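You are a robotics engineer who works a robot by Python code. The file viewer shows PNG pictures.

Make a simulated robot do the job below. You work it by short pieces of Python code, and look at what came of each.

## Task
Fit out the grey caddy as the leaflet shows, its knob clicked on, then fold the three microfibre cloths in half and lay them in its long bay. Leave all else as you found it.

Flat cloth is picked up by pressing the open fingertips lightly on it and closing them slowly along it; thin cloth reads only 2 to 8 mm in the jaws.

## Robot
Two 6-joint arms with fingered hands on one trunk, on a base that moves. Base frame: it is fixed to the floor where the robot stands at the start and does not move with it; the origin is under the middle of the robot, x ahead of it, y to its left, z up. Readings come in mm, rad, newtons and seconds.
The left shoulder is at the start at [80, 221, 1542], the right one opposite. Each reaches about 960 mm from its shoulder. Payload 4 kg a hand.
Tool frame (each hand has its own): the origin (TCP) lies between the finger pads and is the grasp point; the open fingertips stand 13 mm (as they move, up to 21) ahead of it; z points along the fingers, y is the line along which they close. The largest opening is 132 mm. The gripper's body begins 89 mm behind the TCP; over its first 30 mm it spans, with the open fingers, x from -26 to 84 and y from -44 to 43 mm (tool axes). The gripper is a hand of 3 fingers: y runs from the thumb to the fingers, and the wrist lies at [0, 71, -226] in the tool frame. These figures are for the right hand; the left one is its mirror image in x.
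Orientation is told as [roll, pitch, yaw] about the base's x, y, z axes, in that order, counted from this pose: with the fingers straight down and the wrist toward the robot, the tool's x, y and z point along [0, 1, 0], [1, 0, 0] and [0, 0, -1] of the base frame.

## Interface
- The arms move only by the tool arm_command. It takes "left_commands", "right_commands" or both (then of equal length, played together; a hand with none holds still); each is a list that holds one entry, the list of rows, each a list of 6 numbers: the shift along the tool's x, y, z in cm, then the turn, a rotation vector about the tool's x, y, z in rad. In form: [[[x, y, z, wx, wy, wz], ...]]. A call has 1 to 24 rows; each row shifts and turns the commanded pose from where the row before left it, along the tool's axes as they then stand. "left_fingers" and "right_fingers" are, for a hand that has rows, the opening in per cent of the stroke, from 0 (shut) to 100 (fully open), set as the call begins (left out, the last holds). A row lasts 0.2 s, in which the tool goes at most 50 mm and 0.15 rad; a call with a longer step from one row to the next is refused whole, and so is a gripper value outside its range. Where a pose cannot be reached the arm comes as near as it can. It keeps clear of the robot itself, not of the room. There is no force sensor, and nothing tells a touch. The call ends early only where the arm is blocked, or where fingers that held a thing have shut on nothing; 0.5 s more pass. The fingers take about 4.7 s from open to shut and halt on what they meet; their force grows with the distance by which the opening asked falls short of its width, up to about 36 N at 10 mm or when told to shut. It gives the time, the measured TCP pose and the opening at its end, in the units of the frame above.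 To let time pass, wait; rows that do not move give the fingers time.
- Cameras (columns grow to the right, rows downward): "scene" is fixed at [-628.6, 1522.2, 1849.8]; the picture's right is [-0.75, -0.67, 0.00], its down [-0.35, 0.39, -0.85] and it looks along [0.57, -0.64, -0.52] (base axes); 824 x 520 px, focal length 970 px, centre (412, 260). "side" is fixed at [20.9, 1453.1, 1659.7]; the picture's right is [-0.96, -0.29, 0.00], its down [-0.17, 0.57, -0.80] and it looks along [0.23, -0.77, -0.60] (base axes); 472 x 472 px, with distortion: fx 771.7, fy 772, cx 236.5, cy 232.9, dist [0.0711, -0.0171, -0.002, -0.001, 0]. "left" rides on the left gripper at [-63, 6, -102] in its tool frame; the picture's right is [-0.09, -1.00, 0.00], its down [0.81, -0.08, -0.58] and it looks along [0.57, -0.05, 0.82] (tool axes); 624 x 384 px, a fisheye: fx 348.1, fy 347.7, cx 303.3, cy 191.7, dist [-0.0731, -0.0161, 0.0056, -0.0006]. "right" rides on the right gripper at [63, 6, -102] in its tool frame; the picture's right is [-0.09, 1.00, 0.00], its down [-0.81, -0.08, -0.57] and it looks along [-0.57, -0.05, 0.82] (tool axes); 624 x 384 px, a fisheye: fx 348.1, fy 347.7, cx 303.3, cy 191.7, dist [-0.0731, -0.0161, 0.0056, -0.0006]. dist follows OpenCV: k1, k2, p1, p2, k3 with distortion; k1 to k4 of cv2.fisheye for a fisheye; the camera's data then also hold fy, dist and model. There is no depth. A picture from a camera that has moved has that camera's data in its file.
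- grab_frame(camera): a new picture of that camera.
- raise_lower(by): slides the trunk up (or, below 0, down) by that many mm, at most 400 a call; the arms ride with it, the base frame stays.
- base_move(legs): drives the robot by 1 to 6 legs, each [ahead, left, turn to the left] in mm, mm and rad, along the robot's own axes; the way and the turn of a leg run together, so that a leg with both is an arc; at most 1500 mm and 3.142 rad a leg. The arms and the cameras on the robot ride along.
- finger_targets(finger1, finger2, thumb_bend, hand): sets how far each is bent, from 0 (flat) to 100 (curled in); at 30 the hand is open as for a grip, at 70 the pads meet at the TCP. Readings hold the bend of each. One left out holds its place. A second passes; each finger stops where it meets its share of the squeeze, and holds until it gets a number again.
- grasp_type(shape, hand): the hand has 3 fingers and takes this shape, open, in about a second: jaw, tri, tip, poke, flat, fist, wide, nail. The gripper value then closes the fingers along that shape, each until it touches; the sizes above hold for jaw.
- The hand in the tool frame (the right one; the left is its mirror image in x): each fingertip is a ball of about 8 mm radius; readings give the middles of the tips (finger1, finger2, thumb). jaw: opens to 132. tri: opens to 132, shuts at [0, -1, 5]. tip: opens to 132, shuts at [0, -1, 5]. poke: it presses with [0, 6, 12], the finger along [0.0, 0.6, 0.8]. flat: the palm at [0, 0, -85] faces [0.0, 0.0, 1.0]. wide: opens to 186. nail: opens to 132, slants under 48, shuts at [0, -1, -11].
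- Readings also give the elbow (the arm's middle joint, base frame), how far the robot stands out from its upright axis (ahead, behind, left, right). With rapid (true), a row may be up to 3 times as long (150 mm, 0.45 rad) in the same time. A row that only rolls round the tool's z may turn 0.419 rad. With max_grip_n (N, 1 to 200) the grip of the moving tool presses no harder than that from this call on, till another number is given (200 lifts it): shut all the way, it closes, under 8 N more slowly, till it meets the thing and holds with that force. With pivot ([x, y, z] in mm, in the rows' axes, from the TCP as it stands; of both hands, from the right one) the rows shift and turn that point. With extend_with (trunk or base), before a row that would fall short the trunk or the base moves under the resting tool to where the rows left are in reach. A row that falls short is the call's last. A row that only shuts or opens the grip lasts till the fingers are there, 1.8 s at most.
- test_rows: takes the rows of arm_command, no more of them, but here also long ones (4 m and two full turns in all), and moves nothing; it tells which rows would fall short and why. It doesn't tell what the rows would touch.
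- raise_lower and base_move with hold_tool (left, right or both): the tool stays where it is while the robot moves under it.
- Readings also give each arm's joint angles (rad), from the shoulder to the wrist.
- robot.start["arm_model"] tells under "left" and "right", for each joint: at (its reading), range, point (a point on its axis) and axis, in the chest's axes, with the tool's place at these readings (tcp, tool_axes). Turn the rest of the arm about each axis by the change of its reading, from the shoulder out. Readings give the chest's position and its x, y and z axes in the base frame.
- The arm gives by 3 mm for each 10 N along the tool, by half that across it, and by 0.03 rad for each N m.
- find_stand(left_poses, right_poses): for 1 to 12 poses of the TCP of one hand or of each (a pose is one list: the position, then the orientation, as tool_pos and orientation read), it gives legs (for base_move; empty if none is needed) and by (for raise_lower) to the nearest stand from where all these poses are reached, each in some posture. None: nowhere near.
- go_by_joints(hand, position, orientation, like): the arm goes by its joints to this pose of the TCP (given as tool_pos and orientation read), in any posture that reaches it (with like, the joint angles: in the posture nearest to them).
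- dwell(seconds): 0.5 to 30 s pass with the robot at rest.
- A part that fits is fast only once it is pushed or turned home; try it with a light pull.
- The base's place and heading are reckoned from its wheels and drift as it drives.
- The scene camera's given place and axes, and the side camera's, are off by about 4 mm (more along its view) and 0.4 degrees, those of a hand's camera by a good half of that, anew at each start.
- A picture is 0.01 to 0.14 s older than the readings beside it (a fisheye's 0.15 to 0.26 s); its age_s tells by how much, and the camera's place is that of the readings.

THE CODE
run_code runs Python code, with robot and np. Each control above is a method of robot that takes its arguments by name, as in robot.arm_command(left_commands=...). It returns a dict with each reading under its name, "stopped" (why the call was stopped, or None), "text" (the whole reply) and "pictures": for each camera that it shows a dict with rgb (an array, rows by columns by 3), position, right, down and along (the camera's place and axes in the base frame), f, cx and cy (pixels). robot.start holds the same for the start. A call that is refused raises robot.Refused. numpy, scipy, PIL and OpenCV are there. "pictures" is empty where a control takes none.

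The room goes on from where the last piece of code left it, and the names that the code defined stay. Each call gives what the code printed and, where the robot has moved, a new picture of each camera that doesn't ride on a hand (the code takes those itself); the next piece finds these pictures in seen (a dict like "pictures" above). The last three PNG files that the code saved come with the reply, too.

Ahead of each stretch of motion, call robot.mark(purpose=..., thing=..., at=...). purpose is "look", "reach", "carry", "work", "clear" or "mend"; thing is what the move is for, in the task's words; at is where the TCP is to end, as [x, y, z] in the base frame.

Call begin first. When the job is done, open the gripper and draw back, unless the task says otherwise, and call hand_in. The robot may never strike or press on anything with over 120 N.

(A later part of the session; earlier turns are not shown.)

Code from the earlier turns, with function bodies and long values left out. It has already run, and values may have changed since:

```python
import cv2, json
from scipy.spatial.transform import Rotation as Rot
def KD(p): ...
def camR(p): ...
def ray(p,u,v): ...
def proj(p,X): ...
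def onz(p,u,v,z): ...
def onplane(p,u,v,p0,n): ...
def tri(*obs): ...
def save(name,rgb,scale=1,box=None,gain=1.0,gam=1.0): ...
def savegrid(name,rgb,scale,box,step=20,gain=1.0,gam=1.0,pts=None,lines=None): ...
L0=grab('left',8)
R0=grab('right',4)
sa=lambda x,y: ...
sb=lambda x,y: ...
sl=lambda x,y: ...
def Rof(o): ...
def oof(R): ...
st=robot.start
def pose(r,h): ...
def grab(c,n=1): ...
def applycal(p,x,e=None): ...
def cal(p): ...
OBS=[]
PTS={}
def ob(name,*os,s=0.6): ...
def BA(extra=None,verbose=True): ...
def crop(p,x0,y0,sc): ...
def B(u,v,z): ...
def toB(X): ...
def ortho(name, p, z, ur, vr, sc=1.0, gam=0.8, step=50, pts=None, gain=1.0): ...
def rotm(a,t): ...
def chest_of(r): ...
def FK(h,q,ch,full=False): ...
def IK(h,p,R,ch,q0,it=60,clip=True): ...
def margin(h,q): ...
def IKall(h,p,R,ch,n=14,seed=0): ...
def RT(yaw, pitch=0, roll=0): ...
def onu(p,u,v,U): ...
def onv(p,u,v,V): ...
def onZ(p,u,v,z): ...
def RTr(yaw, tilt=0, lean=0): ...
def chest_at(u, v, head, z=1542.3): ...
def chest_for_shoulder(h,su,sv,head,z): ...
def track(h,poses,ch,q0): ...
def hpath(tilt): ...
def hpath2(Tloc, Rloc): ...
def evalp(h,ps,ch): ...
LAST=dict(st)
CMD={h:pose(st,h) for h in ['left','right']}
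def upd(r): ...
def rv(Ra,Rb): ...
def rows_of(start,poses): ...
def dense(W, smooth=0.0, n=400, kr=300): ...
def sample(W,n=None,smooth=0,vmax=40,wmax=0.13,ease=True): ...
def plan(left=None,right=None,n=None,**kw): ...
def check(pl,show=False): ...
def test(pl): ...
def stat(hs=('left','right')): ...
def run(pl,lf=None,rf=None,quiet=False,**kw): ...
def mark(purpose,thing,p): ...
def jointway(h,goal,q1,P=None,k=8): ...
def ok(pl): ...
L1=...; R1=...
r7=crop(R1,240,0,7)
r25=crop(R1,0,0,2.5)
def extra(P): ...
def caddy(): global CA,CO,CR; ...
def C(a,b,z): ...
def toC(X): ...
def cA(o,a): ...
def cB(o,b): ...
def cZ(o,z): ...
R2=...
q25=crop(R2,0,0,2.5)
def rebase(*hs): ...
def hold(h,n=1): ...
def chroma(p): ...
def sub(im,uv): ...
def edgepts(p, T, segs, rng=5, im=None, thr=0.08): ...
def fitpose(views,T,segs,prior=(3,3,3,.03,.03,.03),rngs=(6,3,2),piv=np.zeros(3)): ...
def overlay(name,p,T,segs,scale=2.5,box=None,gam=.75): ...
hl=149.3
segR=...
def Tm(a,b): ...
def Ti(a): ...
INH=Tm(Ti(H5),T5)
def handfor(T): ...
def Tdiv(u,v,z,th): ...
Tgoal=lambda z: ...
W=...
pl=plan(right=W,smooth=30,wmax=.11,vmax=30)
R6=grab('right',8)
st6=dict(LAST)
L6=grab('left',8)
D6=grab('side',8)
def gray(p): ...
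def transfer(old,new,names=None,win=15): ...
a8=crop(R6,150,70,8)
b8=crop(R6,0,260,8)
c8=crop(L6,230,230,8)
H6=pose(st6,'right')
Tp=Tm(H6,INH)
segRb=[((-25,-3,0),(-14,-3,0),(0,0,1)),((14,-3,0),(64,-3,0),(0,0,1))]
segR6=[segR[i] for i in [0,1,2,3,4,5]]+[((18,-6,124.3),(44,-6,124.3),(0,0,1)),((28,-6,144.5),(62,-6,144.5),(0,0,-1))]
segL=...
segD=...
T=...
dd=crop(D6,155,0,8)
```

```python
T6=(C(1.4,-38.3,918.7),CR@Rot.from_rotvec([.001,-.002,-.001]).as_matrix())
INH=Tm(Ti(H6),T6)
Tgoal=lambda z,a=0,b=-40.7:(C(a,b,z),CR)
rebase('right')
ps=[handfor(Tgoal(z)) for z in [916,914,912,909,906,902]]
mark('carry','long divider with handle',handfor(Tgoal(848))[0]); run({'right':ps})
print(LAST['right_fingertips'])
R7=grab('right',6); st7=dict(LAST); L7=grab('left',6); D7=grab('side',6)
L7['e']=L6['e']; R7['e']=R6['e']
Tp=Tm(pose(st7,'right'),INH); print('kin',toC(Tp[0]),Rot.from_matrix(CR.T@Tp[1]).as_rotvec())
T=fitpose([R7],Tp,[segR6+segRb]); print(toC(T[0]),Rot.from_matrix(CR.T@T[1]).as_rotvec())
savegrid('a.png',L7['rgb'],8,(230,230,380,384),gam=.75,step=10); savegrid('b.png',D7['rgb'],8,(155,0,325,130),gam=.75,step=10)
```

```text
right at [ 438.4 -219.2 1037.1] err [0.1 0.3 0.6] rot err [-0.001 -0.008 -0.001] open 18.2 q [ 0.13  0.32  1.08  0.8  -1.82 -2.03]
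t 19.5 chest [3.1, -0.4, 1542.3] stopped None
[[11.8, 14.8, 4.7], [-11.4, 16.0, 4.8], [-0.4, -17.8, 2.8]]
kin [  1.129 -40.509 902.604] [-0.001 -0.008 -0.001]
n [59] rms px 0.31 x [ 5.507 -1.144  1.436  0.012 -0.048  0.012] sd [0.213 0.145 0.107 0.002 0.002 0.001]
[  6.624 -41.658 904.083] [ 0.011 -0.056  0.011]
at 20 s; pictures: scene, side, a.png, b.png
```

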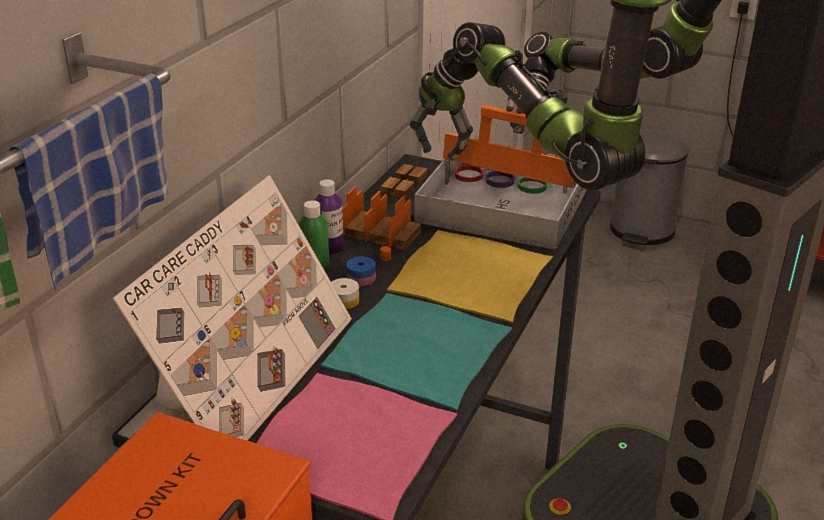

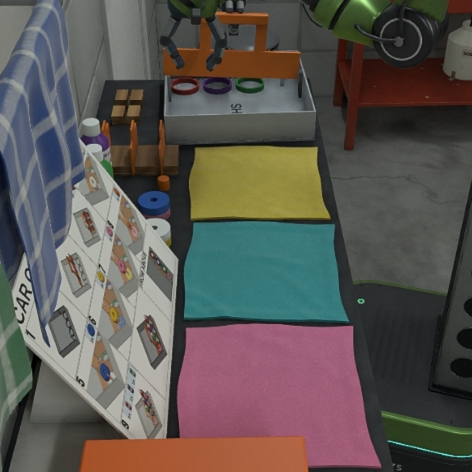

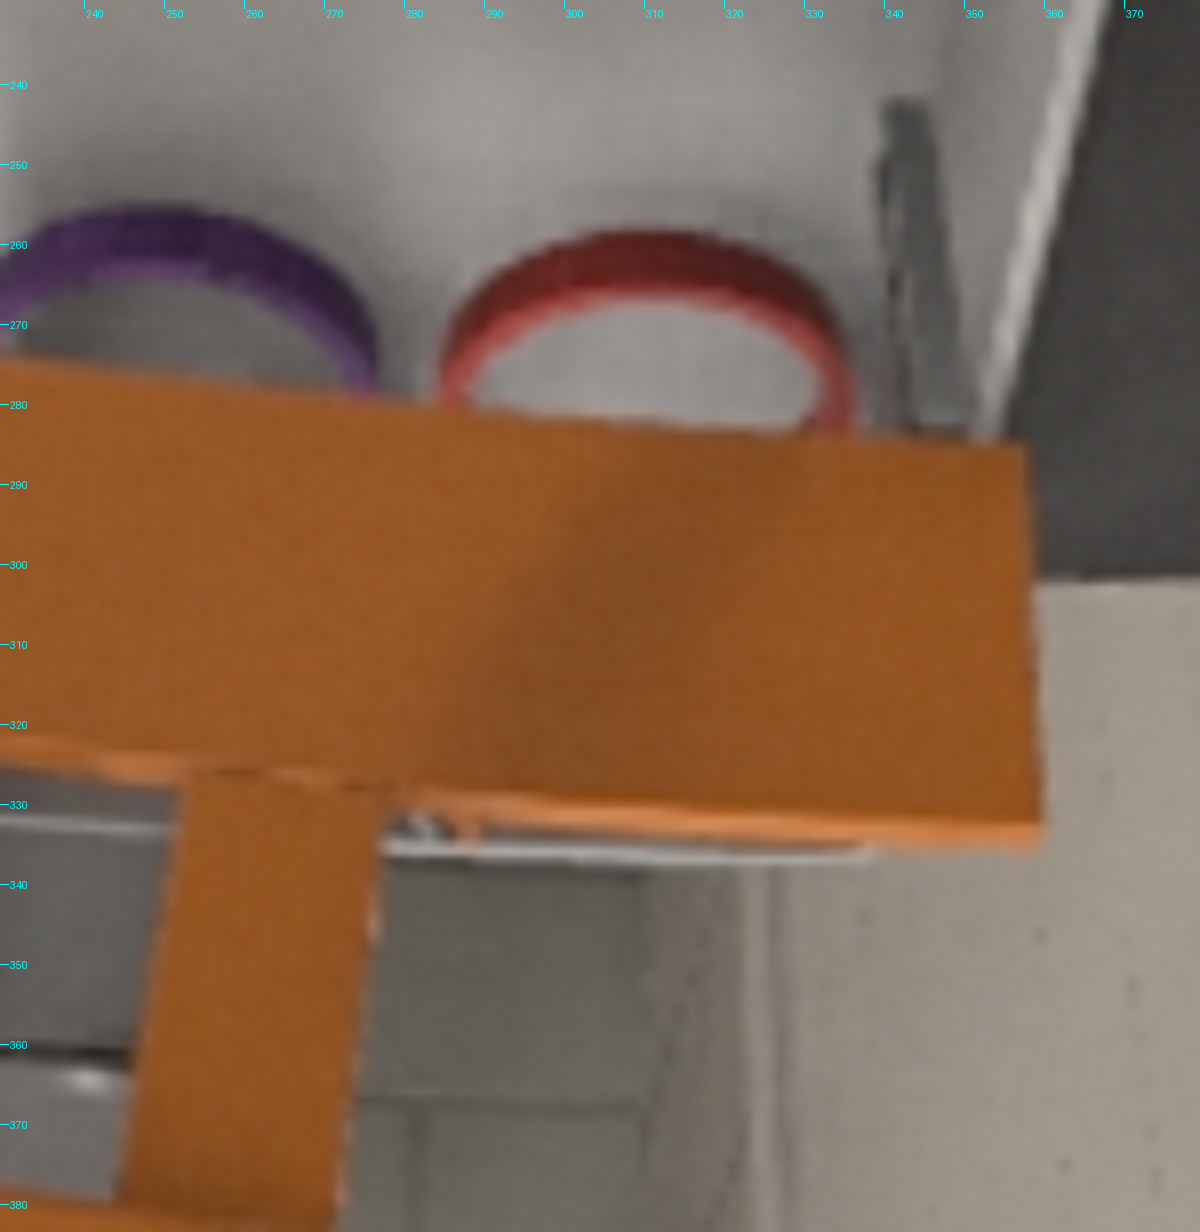

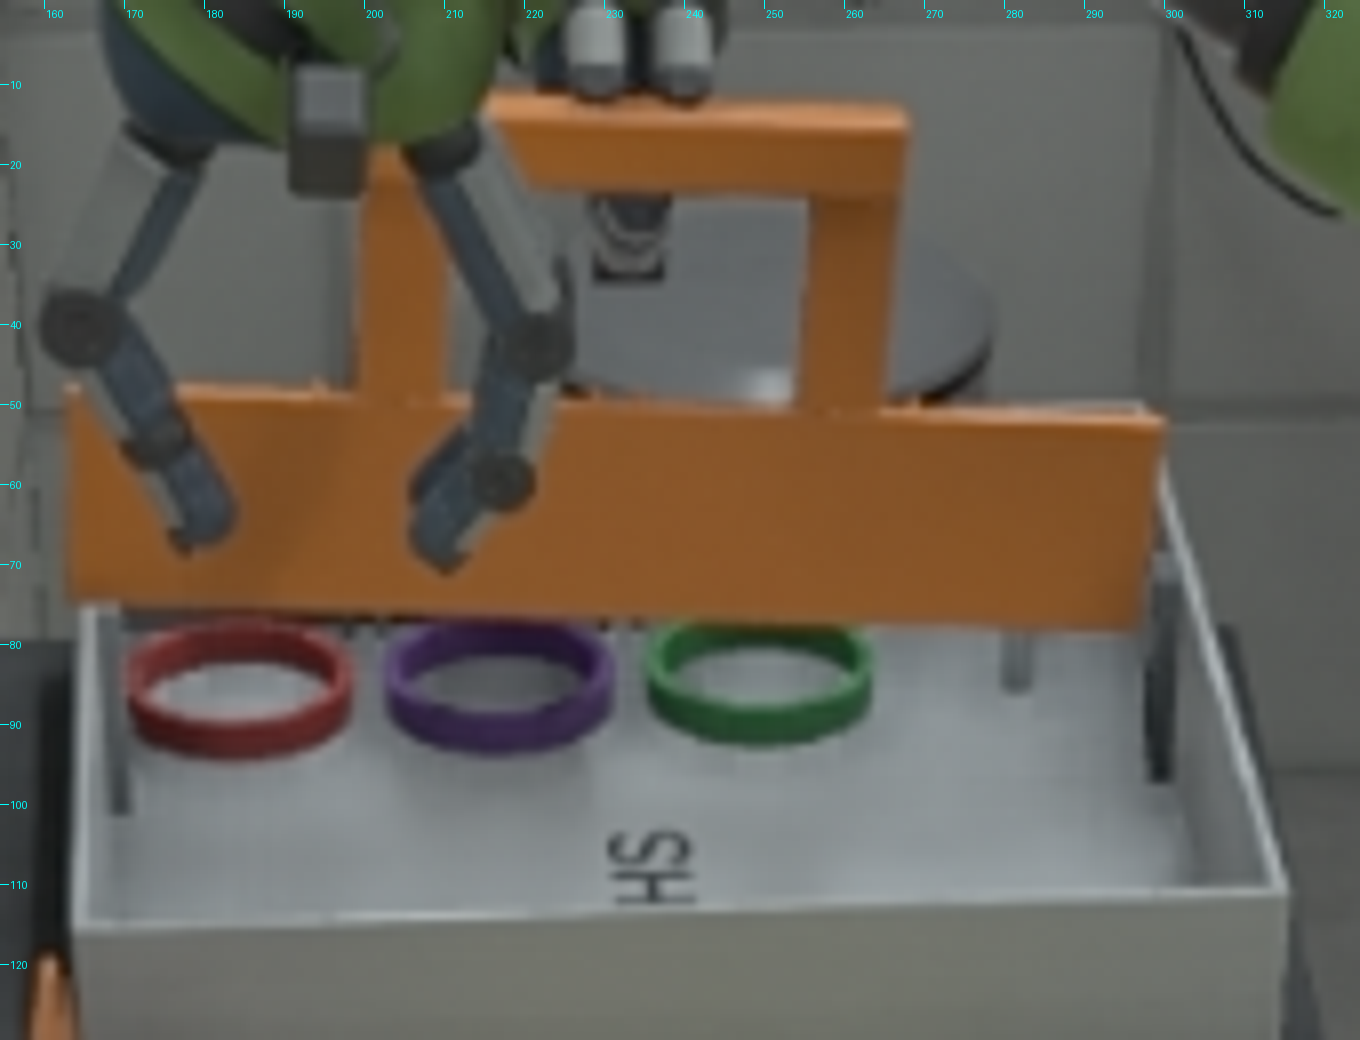

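```python
mark('mend','long divider with handle',handfor(Tgoal(908,-2.5))[0])
ps=[handfor(Tgoal(z,a,-40.4)) for z,a in [(905,0),(908,0),(908.3,-1.2),(908.3,-2.5)]]
run({'right':ps})
print(LAST['right_fingertips'])
def lookdiv():
    global R7,st7,L7,D7,T
    R7=grab('right',6); st7=dict(LAST); L7=grab('left',6); D7=grab('side',6)
    L7['e']=L6['e']; R7['e']=R6['e']
    Tp=Tm(pose(st7,'right'),INH); print('kin',toC(Tp[0]),Rot.from_matrix(CR.T@Tp[1]).as_rotvec())
    T=fitpose([R7],Tp,[segR6+segRb]); print(toC(T[0]),Rot.from_matrix(CR.T@T[1]).as_rotvec())
    savegrid('a.png',L7['rgb'],8,(230,230,380,384),gam=.75,step=10); savegrid('b.png',D7['rgb'],8,(155,0,325,130),gam=.75,step=10)
lookdiv()
```

```text
right at [ 436.1 -219.1 1043. ] err [0.3 0.2 0.2] rot err [ 0.    -0.001 -0.001] open 18.2 q [ 0.13  0.31  1.12  0.8  -1.84 -2.  ]
t 20.7 chest [3.4, -0.3, 1542.3] stopped None
[[11.8, 14.8, 4.7], [-12.2, 15.3, 4.5], [-0.4, -17.8, 2.8]]
kin [ -1.986 -40.186 908.496] [ 0.    -0.001 -0.001]
n [59] rms px 0.23 x [ 2.225 -0.596  0.556  0.001 -0.023  0.008] sd [0.188 0.139 0.091 0.002 0.002 0.001]
[  0.238 -40.784 909.055] [ 0.001 -0.024  0.007]
at 21 s; pictures: scene, side, a.png, b.png
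```

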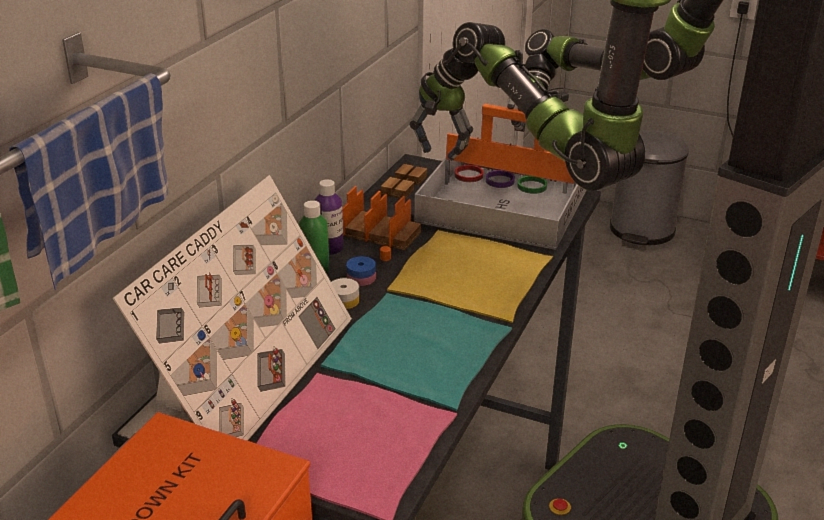

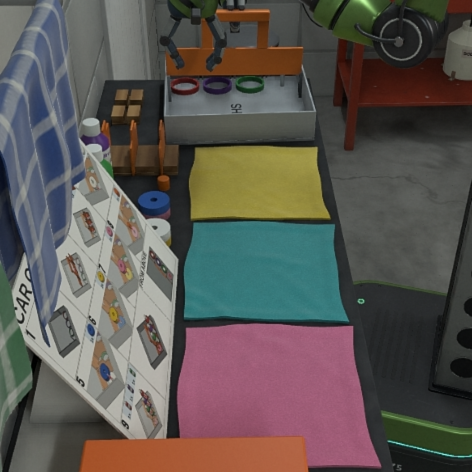

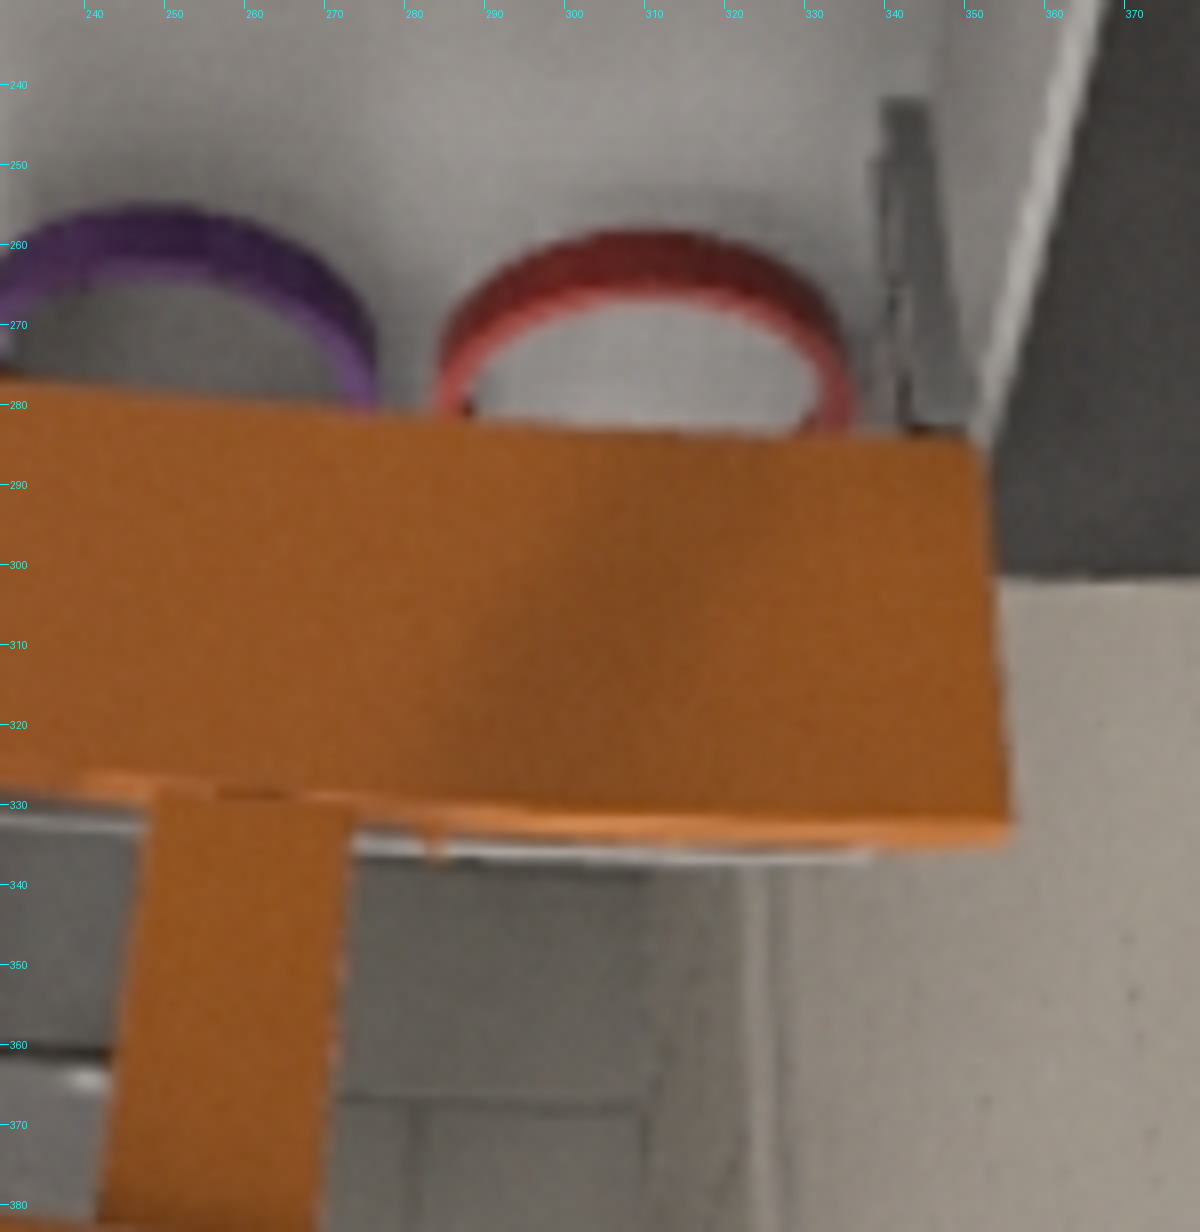

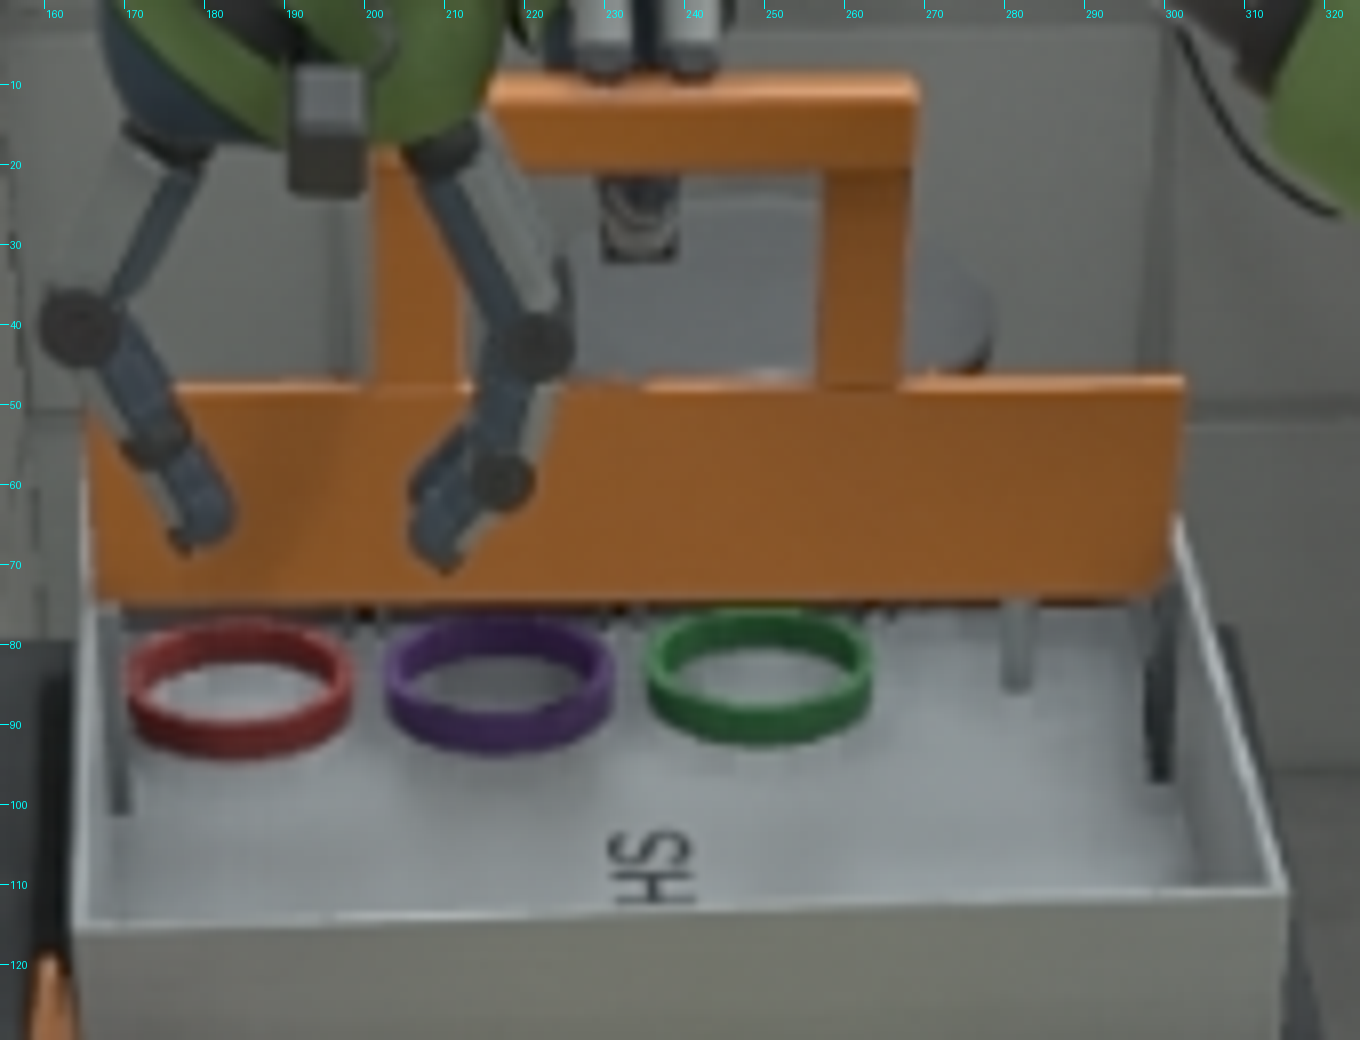

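```python
H7=pose(st7,'right')
Tn=(C(1.1,-40.5,908.6),CR@Rot.from_rotvec([.001,-.023,.004]).as_matrix())
INH=Tm(Ti(H7),Tn); rebase('right')
Tt=lambda z,a,th,b=-40.7:(C(a,b,z),CR@rotm([0,1,0],th))
ps=[handfor(Tt(909,-.6,-.023)),handfor(Tt(909,-.7,-.023)),handfor(Tt(907,-.7,-.012)),handfor(Tt(905,-.6,0)),handfor(Tt(901,-.4,0)),handfor(Tt(897,-.2,0))]
mark('carry','long divider with handle',handfor(Tgoal(848))[0]); run({'right':ps})
lookdiv()
```

```text
right at [ 438.4 -219.2 1031.2] err [ 0.5 -0.1 -0.3] rot err [-0.     0.003 -0.001] open 18.2 q [ 0.13  0.33  1.05  0.79 -1.82 -2.01]
t 22.4 chest [3.6, -0.4, 1542.3] stopped None
kin [ -0.147 -40.874 896.726] [-0.     0.003 -0.001]
n [62] rms px 0.26 x [-2.106 -0.397  0.284 -0.005  0.008  0.005] sd [0.183 0.16  0.093 0.002 0.002 0.001]
[ -2.252 -41.268 897.017] [-0.005  0.012  0.004]
at 22 s; pictures: scene, side, a.png, b.png
```

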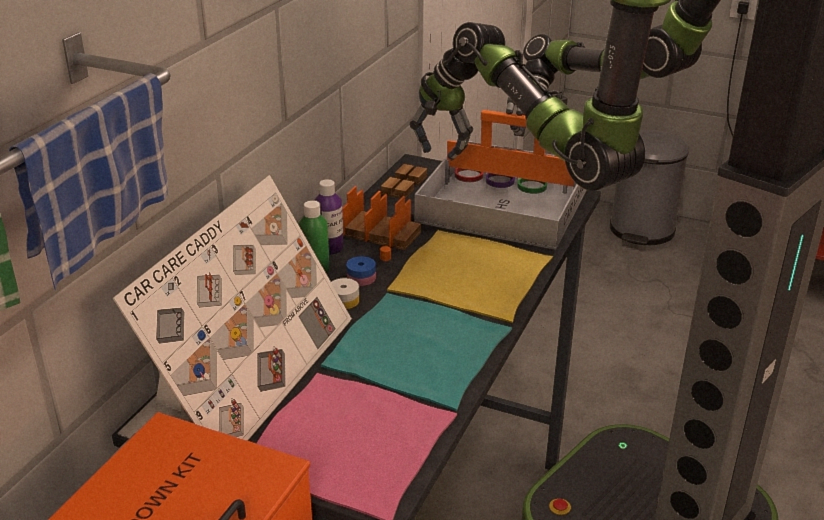

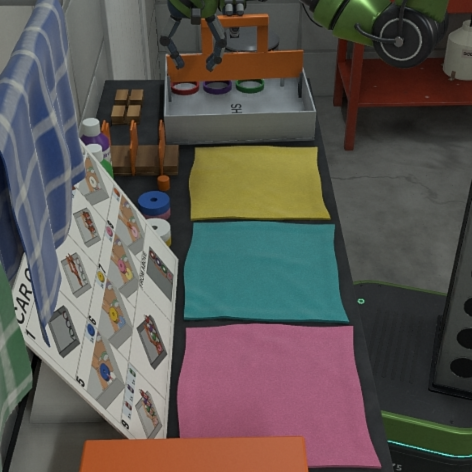

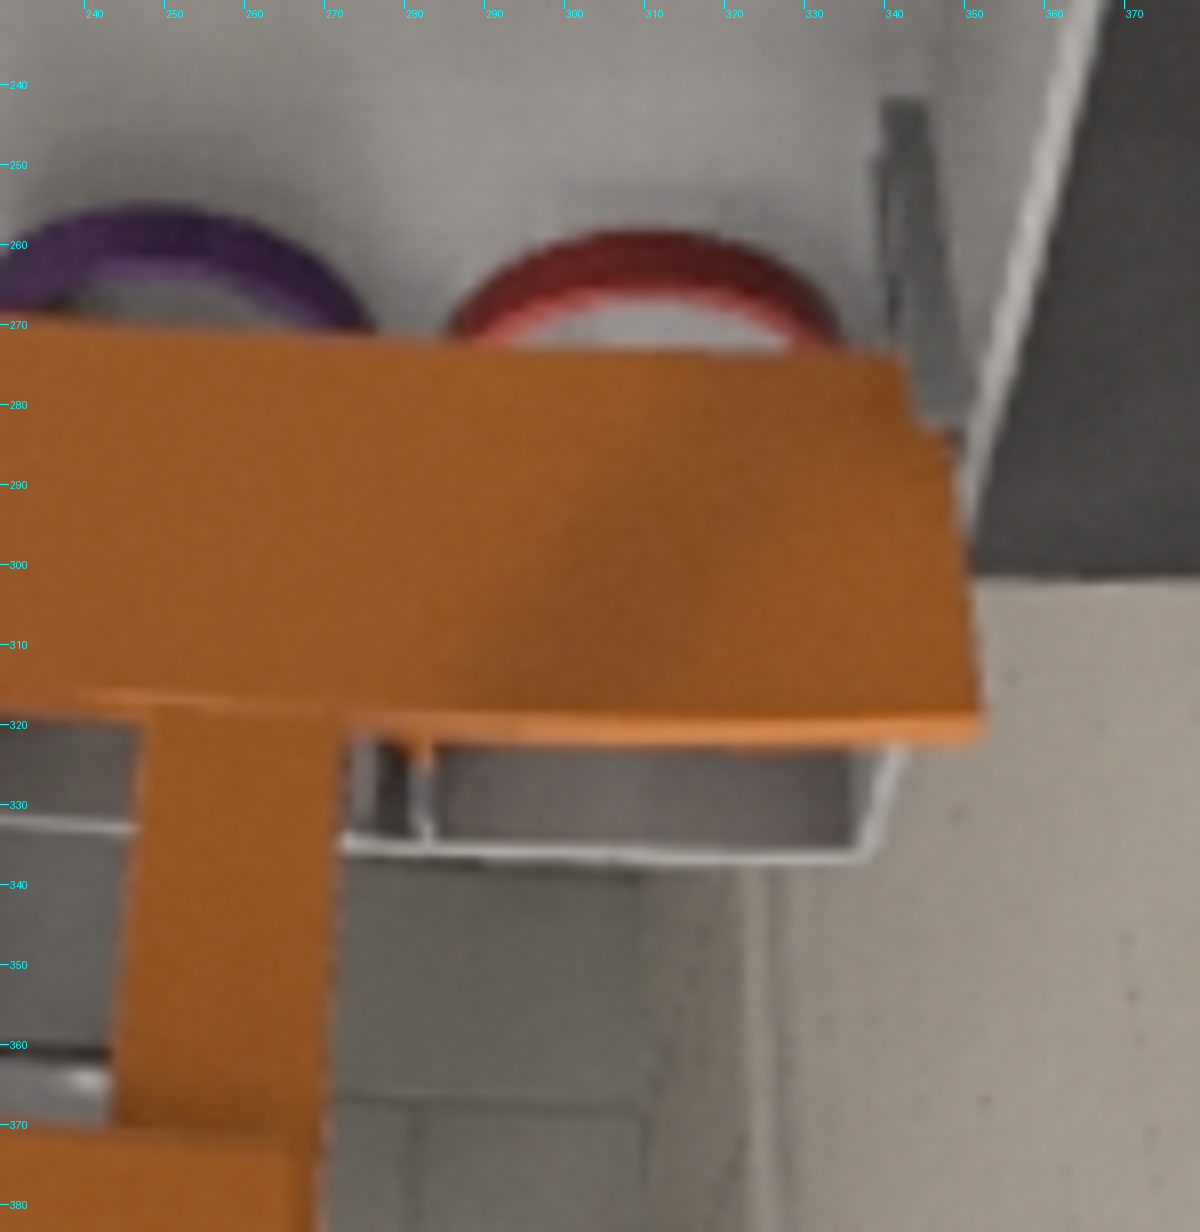

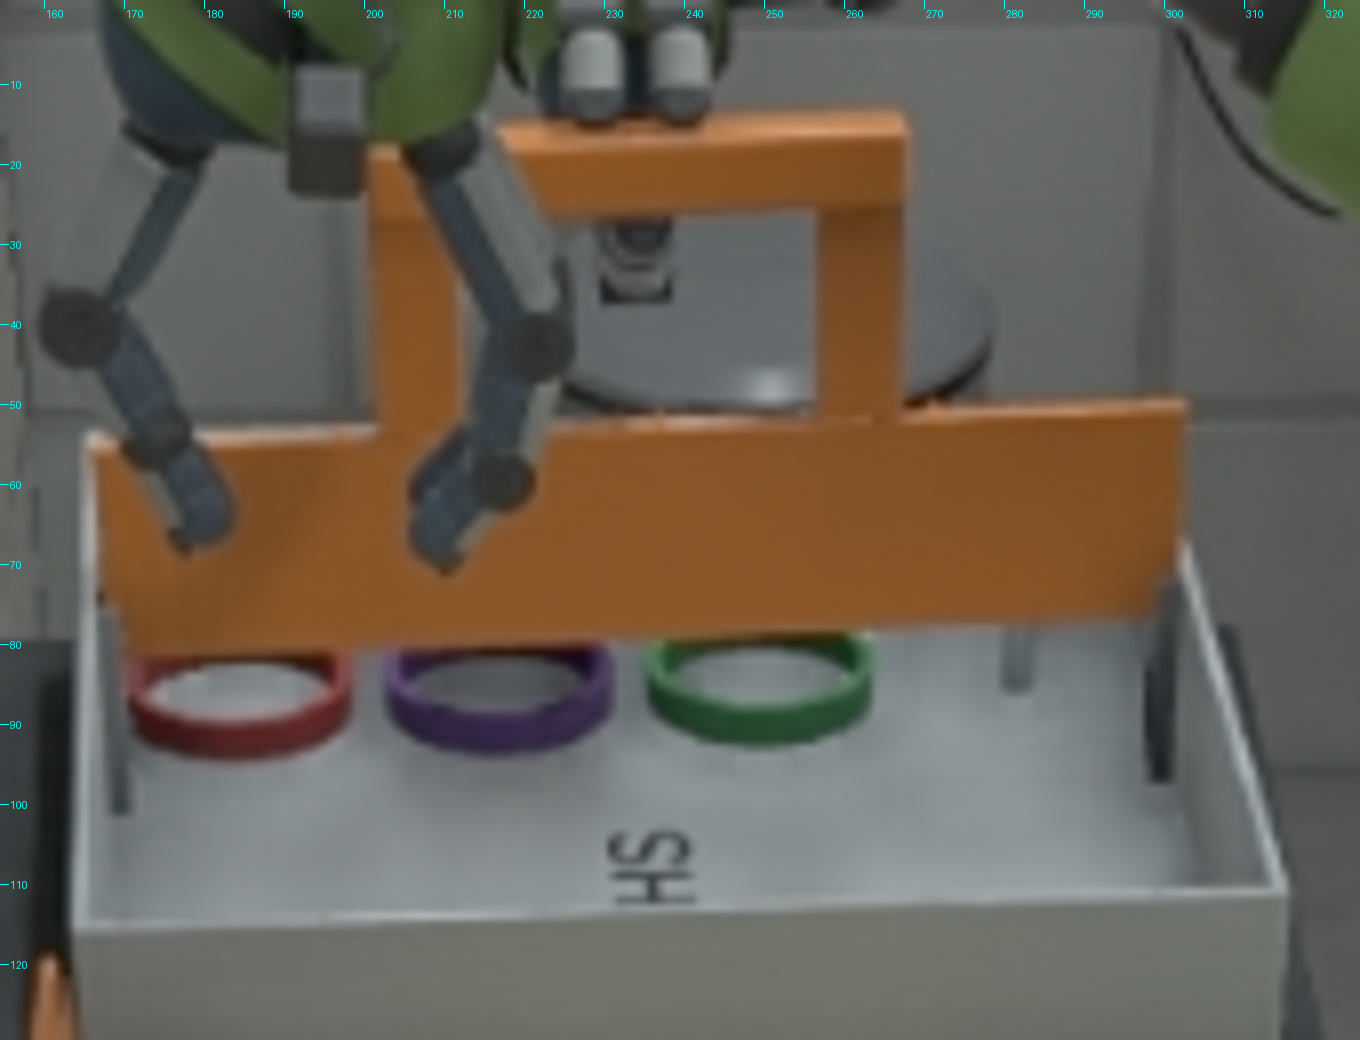

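```python
H7=pose(st7,'right')
Tn=(C(-1.2,-40.9,896.6),CR@Rot.from_rotvec([-.003,.010,.001]).as_matrix())
INH=Tm(Ti(H7),Tn); rebase('right')
ps=[handfor(Tt(z,-.3,0,-40.8)) for z in [892,884,875,866,858,853,850,848]]
run({'right':ps}); print(LAST['right_fingertips'])
lookdiv()
```

```text
right at [ 438.  -219.   984.1] err [0.1 0.5 1.5] rot err [ 0.001 -0.     0.001] open 18.8 q [ 0.13  0.4   0.78  0.77 -1.68 -2.16]
t 24.5 chest [2.7, -0.0, 1542.4] stopped None
[[12.3, 15.8, 3.7], [-11.9, 15.5, 4.8], [-0.4, -17.8, 2.8]]
kin [ -0.13 -40.08 849.52] [ 0.001 -0.     0.001]
n [60] rms px 0.29 x [-1.658 -0.571  0.996  0.003  0.007  0.01 ] sd [0.201 0.159 0.099 0.002 0.002 0.002]
[ -1.788 -40.654 850.515] [0.004 0.006 0.011]
at 25 s; pictures: scene, side, a.png, b.png
```

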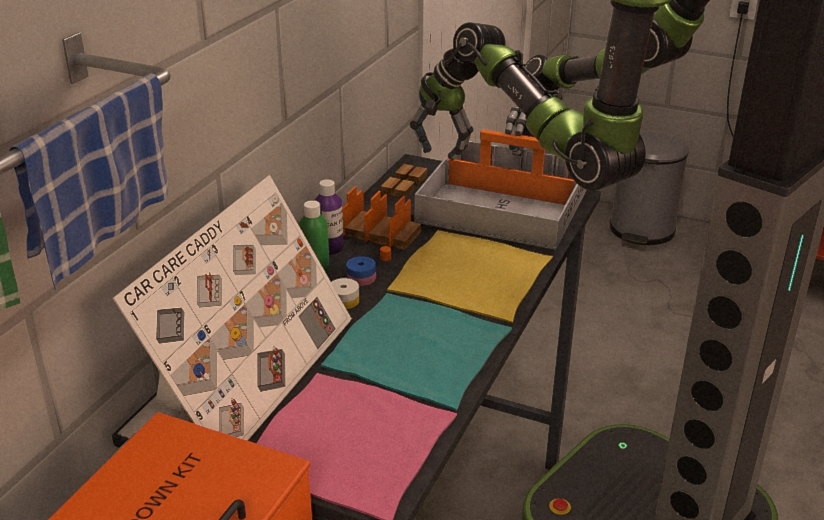

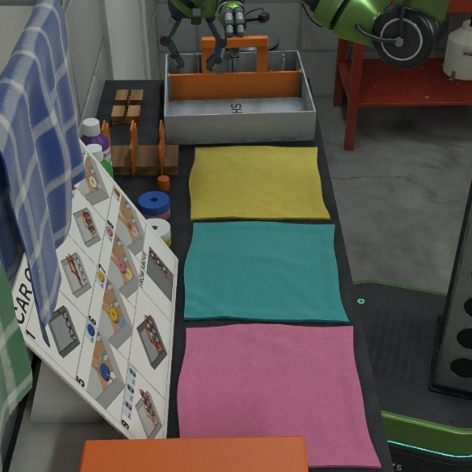

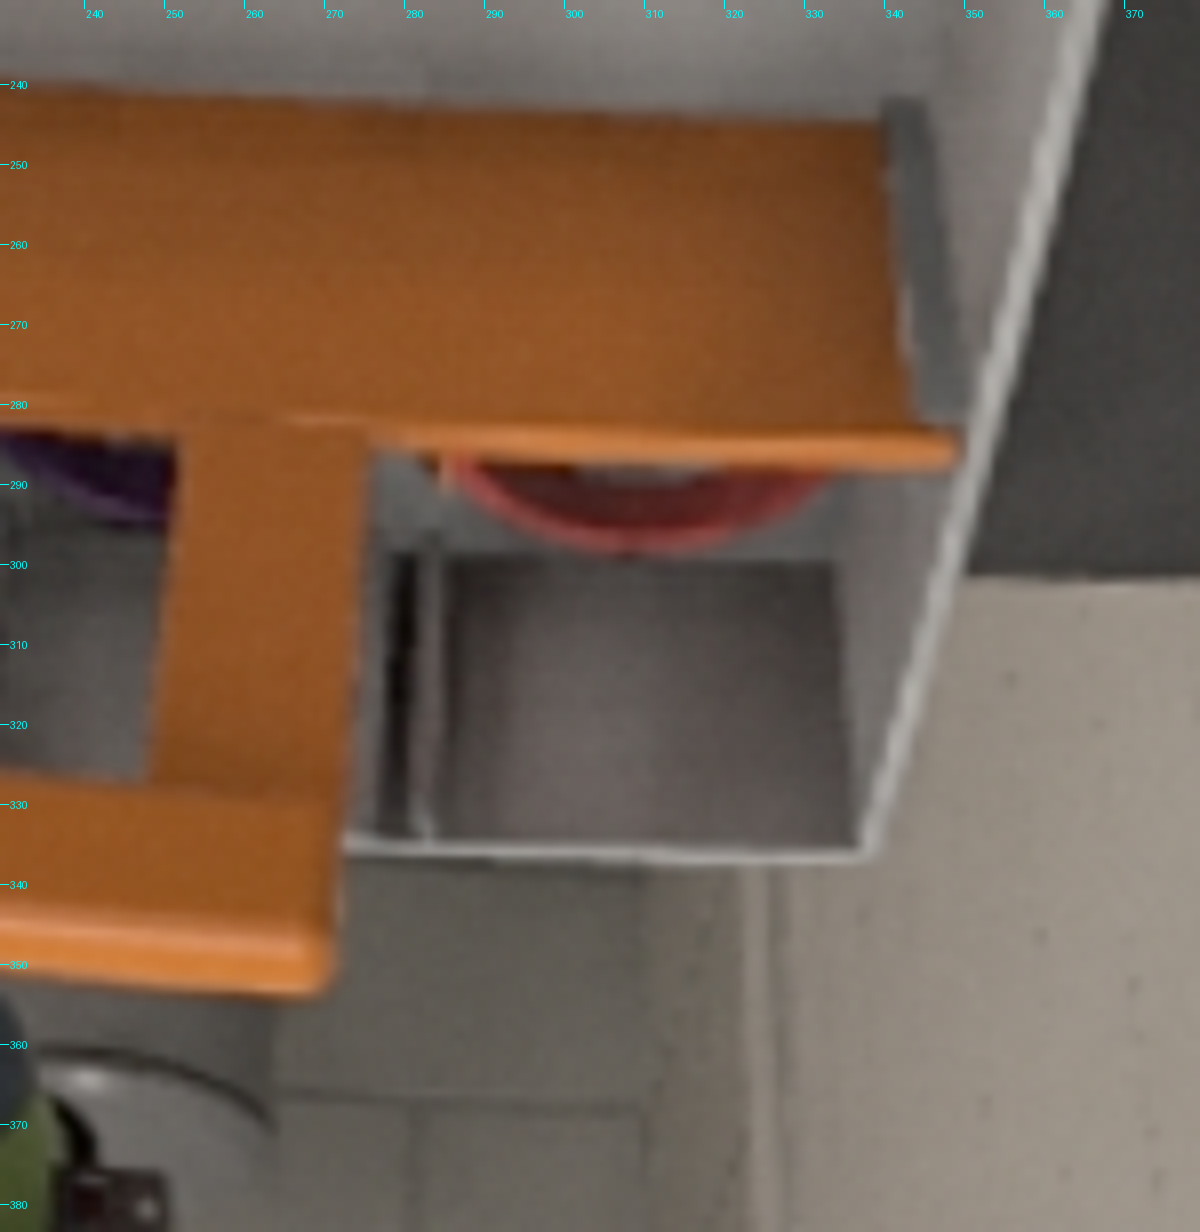

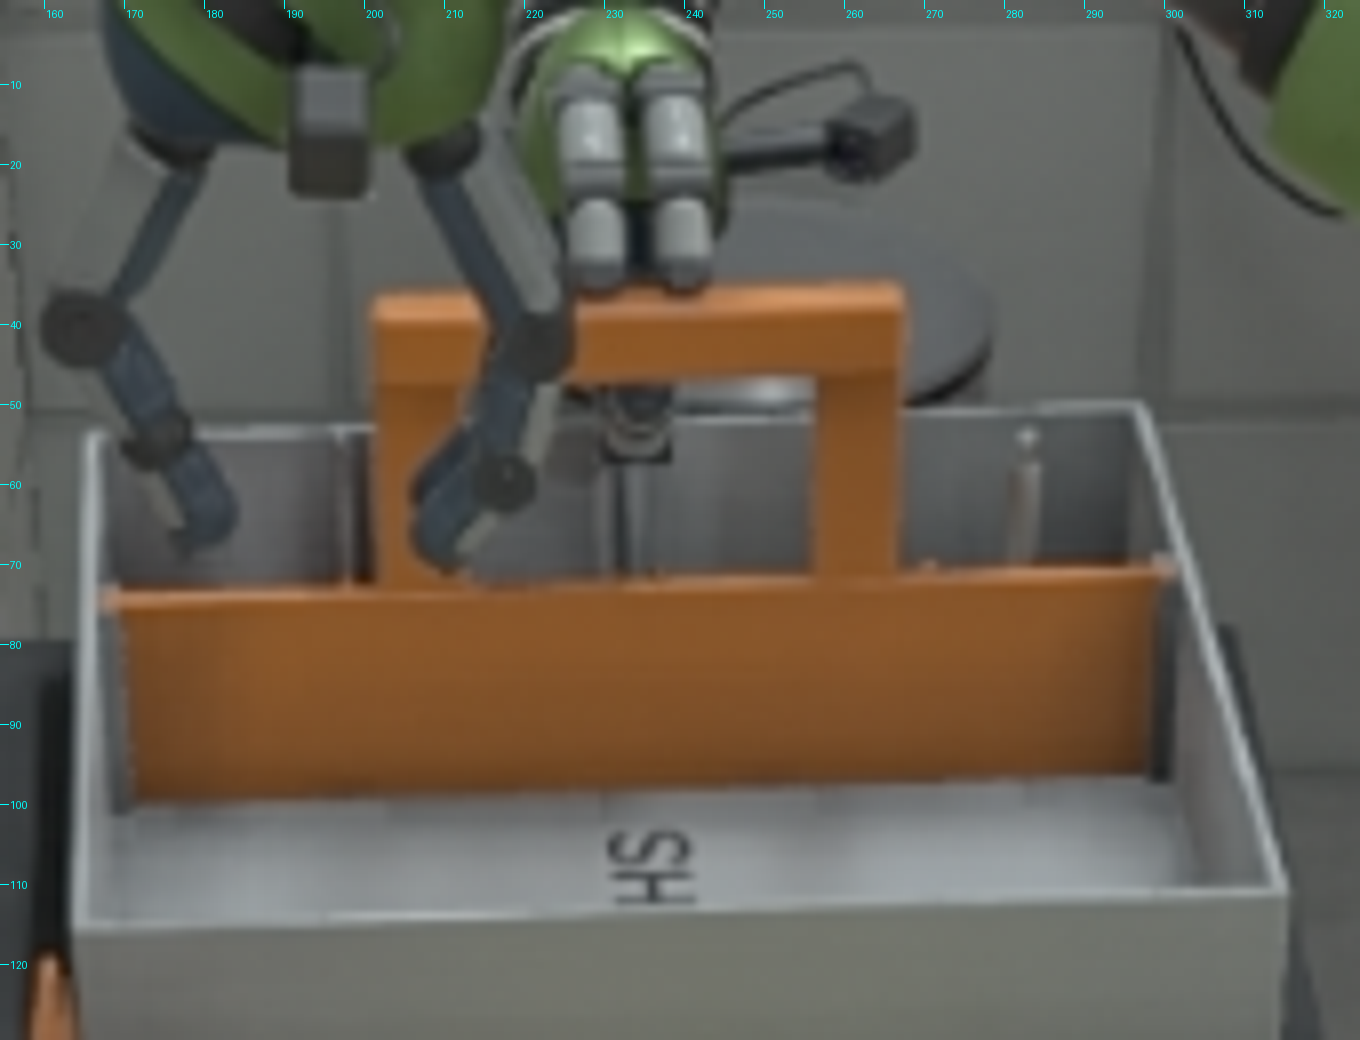

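```python
CAMT={'left':Tm(Ti(pose(st,'left')),(L0['position'],camR(L0).T)),'right':Tm(Ti(pose(st,'right')),(R0['position'],camR(R0).T))}
def vcam(h,T):
    p=dict(L0 if h=='left' else R0); p.pop('e',None); c=Tm(T,CAMT[h]); p['position']=c[0]; p['right'],p['down'],p['along']=c[1].T; return p
park=(C(-235,-195,1010),RT(0.72,-1.1))
v=vcam('right',park); print(toC(v['position']))
pts=[C(a,b,z) for a in(-75.5,0,75.5) for b in(-146,-44) for z in (910,)]+[C(-113,-94,926),C(-113,-94,960)]
print(proj(cal(v),np.array(pts)).round(0))
savegrid('a.png',R0['rgb'],2,(0,0,624,384),pts=proj(cal(v),np.array(pts)),lines=[proj(cal(v),np.linspace(PTS[a],PTS[b],20)) for a,b in [('cFL','cFR'),('cFR','cNR')]])
H=CMD['right']
W=[(H[0]+CR@np.array([0,-45,4.]),H[1]),(C(-90,-140,1005),RT(1.25,-1.4)),park]
pl=plan(right=W,smooth=30); check(pl,True); print(ok(pl))
```

```text
[-343.328 -202.634 1061.708]
[[286. 127.]
 [310.  30.]
 [317. 145.]
 [336.  61.]
 [339. 158.]
 [354.  85.]
 [297.  58.]
 [336.  59.]]
right rows 11 margin 0.16 max dq 0.29 end q [ 0.96 -0.31  1.99  0.38 -1.84 -1.92] wrist max u 446
    [ 439. -239.  984.] [ 0.17  0.46  0.68  0.75 -1.67 -2.21]
    [ 428. -271.  989.] [ 0.24  0.42  0.78  0.72 -1.72 -2.19]
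    [ 403. -287.  994.] [ 0.31  0.27  1.07  0.7  -1.78 -2.08]
    [ 377. -303. 1000.] [ 0.39  0.15  1.29  0.67 -1.81 -2.02]
    [ 351. -318. 1005.] [ 0.47  0.06  1.46  0.63 -1.82 -1.97]
    [ 324. -330. 1006.] [ 0.55 -0.03  1.6   0.59 -1.84 -1.94]
    [ 296. -342. 1007.] [ 0.64 -0.11  1.71  0.54 -1.85 -1.91]
    [ 269. -353. 1008.] [ 0.73 -0.18  1.82  0.49 -1.85 -1.9 ]
    [ 241. -365. 1009.] [ 0.83 -0.24  1.91  0.44 -1.85 -1.91]
    [ 221. -373. 1010.] [ 0.91 -0.29  1.96  0.4  -1.84 -1.92]
    [ 210. -378. 1010.] [ 0.96 -0.31  1.99  0.38 -1.84 -1.92]
True
at 25 s; pictures: scene, side, a.png
```

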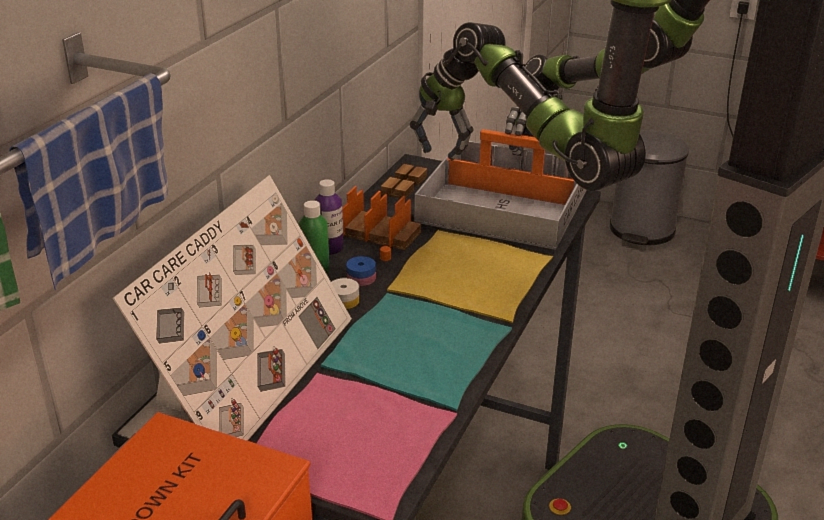

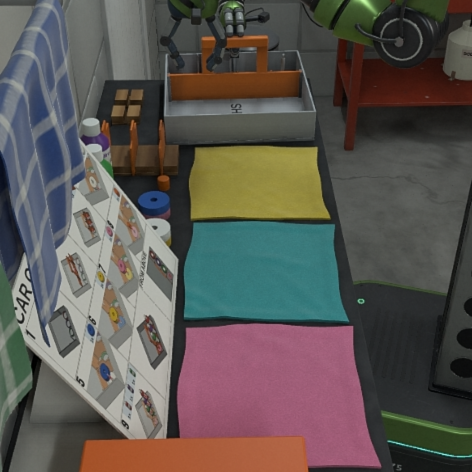

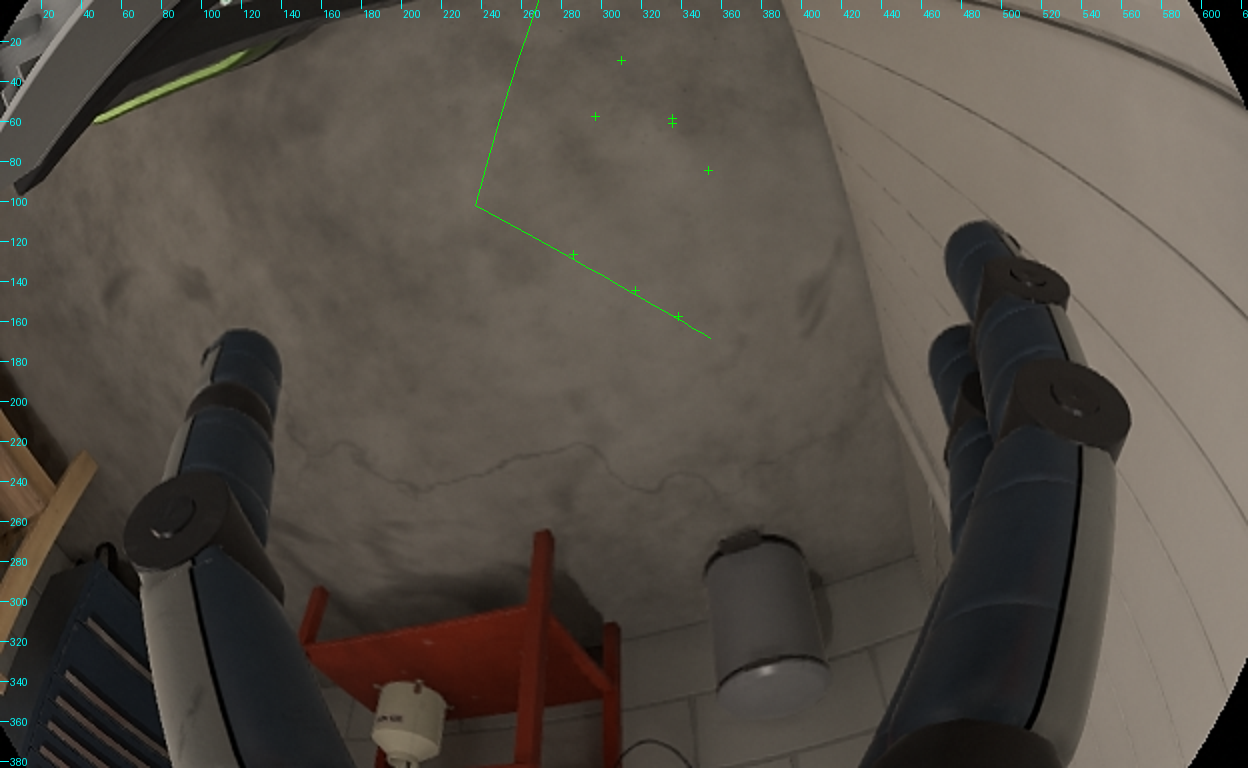

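```python
mark('work','long divider with handle',CMD['right'][0]-[0,0,2])
run({'right':[(CMD['right'][0]-[0,0,2.0],CMD['right'][1])]})
mark('clear','long divider with handle',park[0])
run(hold('right'),rf=36)
rebase()
H=CMD['right']
park=(C(-235,-165,1008),RT(0.8,-1.1))
W=[(H[0]+CR@np.array([0,-45,6.]),H[1]),(C(-90,-130,1015),RT(1.3,-1.4)),park]
gL=(B(588.7,51,965),RT(np.pi))
pl=plan(right=W,left=[(B(580,48,1010),RT(np.pi)),gL],smooth=30); check(pl)
if ok(pl):
    mark('reach','first short divider',gL[0]); run(pl,lf=22)
    R8=grab('right',8); L8=grab('left',8); st8=dict(LAST)
    savegrid('a.png',R8['rgb'],2.5,(0,0,624,384),gam=.75); savegrid('b.png',L8['rgb'],2.5,(0,0,624,384),gam=.75)
print('wall',toB(tri((cal(R2),)+q25(1226,384)[1:],(cal(R1),)+r25(1477,330)[1:])[0]))
```

```text
right at [ 438.1 -219.2  983.3] err [0.1 0.3 2.7] rot err [ 0.004 -0.001  0.002] open 19.0 q [ 0.13  0.41  0.77  0.77 -1.67 -2.17]
t 25.3 chest [2.0, 0.0, 1542.4] stopped None
right at [ 437.9 -219.4  980.7] err [-0.   0.2  0.1] rot err [0.002 0.004 0.001] open 49.2 q [ 0.13  0.41  0.77  0.77 -1.67 -2.17]
t 26.5 chest [3.5, -0.3, 1542.3] stopped None
left rows 10 margin 0.23 max dq 0.04 end q [-0.02  0.04  1.7  -0.25 -1.09 -2.76] wrist max u 518
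right rows 10 margin 0.14 max dq 0.33 end q [ 0.9  -0.35  2.02  0.37 -1.83 -1.96] wrist max u 446
left at [588.9  51.6 965.1] err [0.2 0.6 0.1] rot err [-0.002 -0.002 -0.   ] open 29.5 q [-0.02  0.03  1.71 -0.24 -1.09 -2.76]
right at [ 208.1 -347.5 1007.2] err [-0.5  0.6 -0.8] rot err [-0.001 -0.008 -0.001] open 48.0 q [ 0.92 -0.36  2.03  0.38 -1.83 -1.97]
t 29.1 chest [2.0, -0.1, 1542.3] stopped None
wall [ 756.634 -250.109 1135.3  ]
at 29 s; pictures: scene, side, a.png, b.png
```

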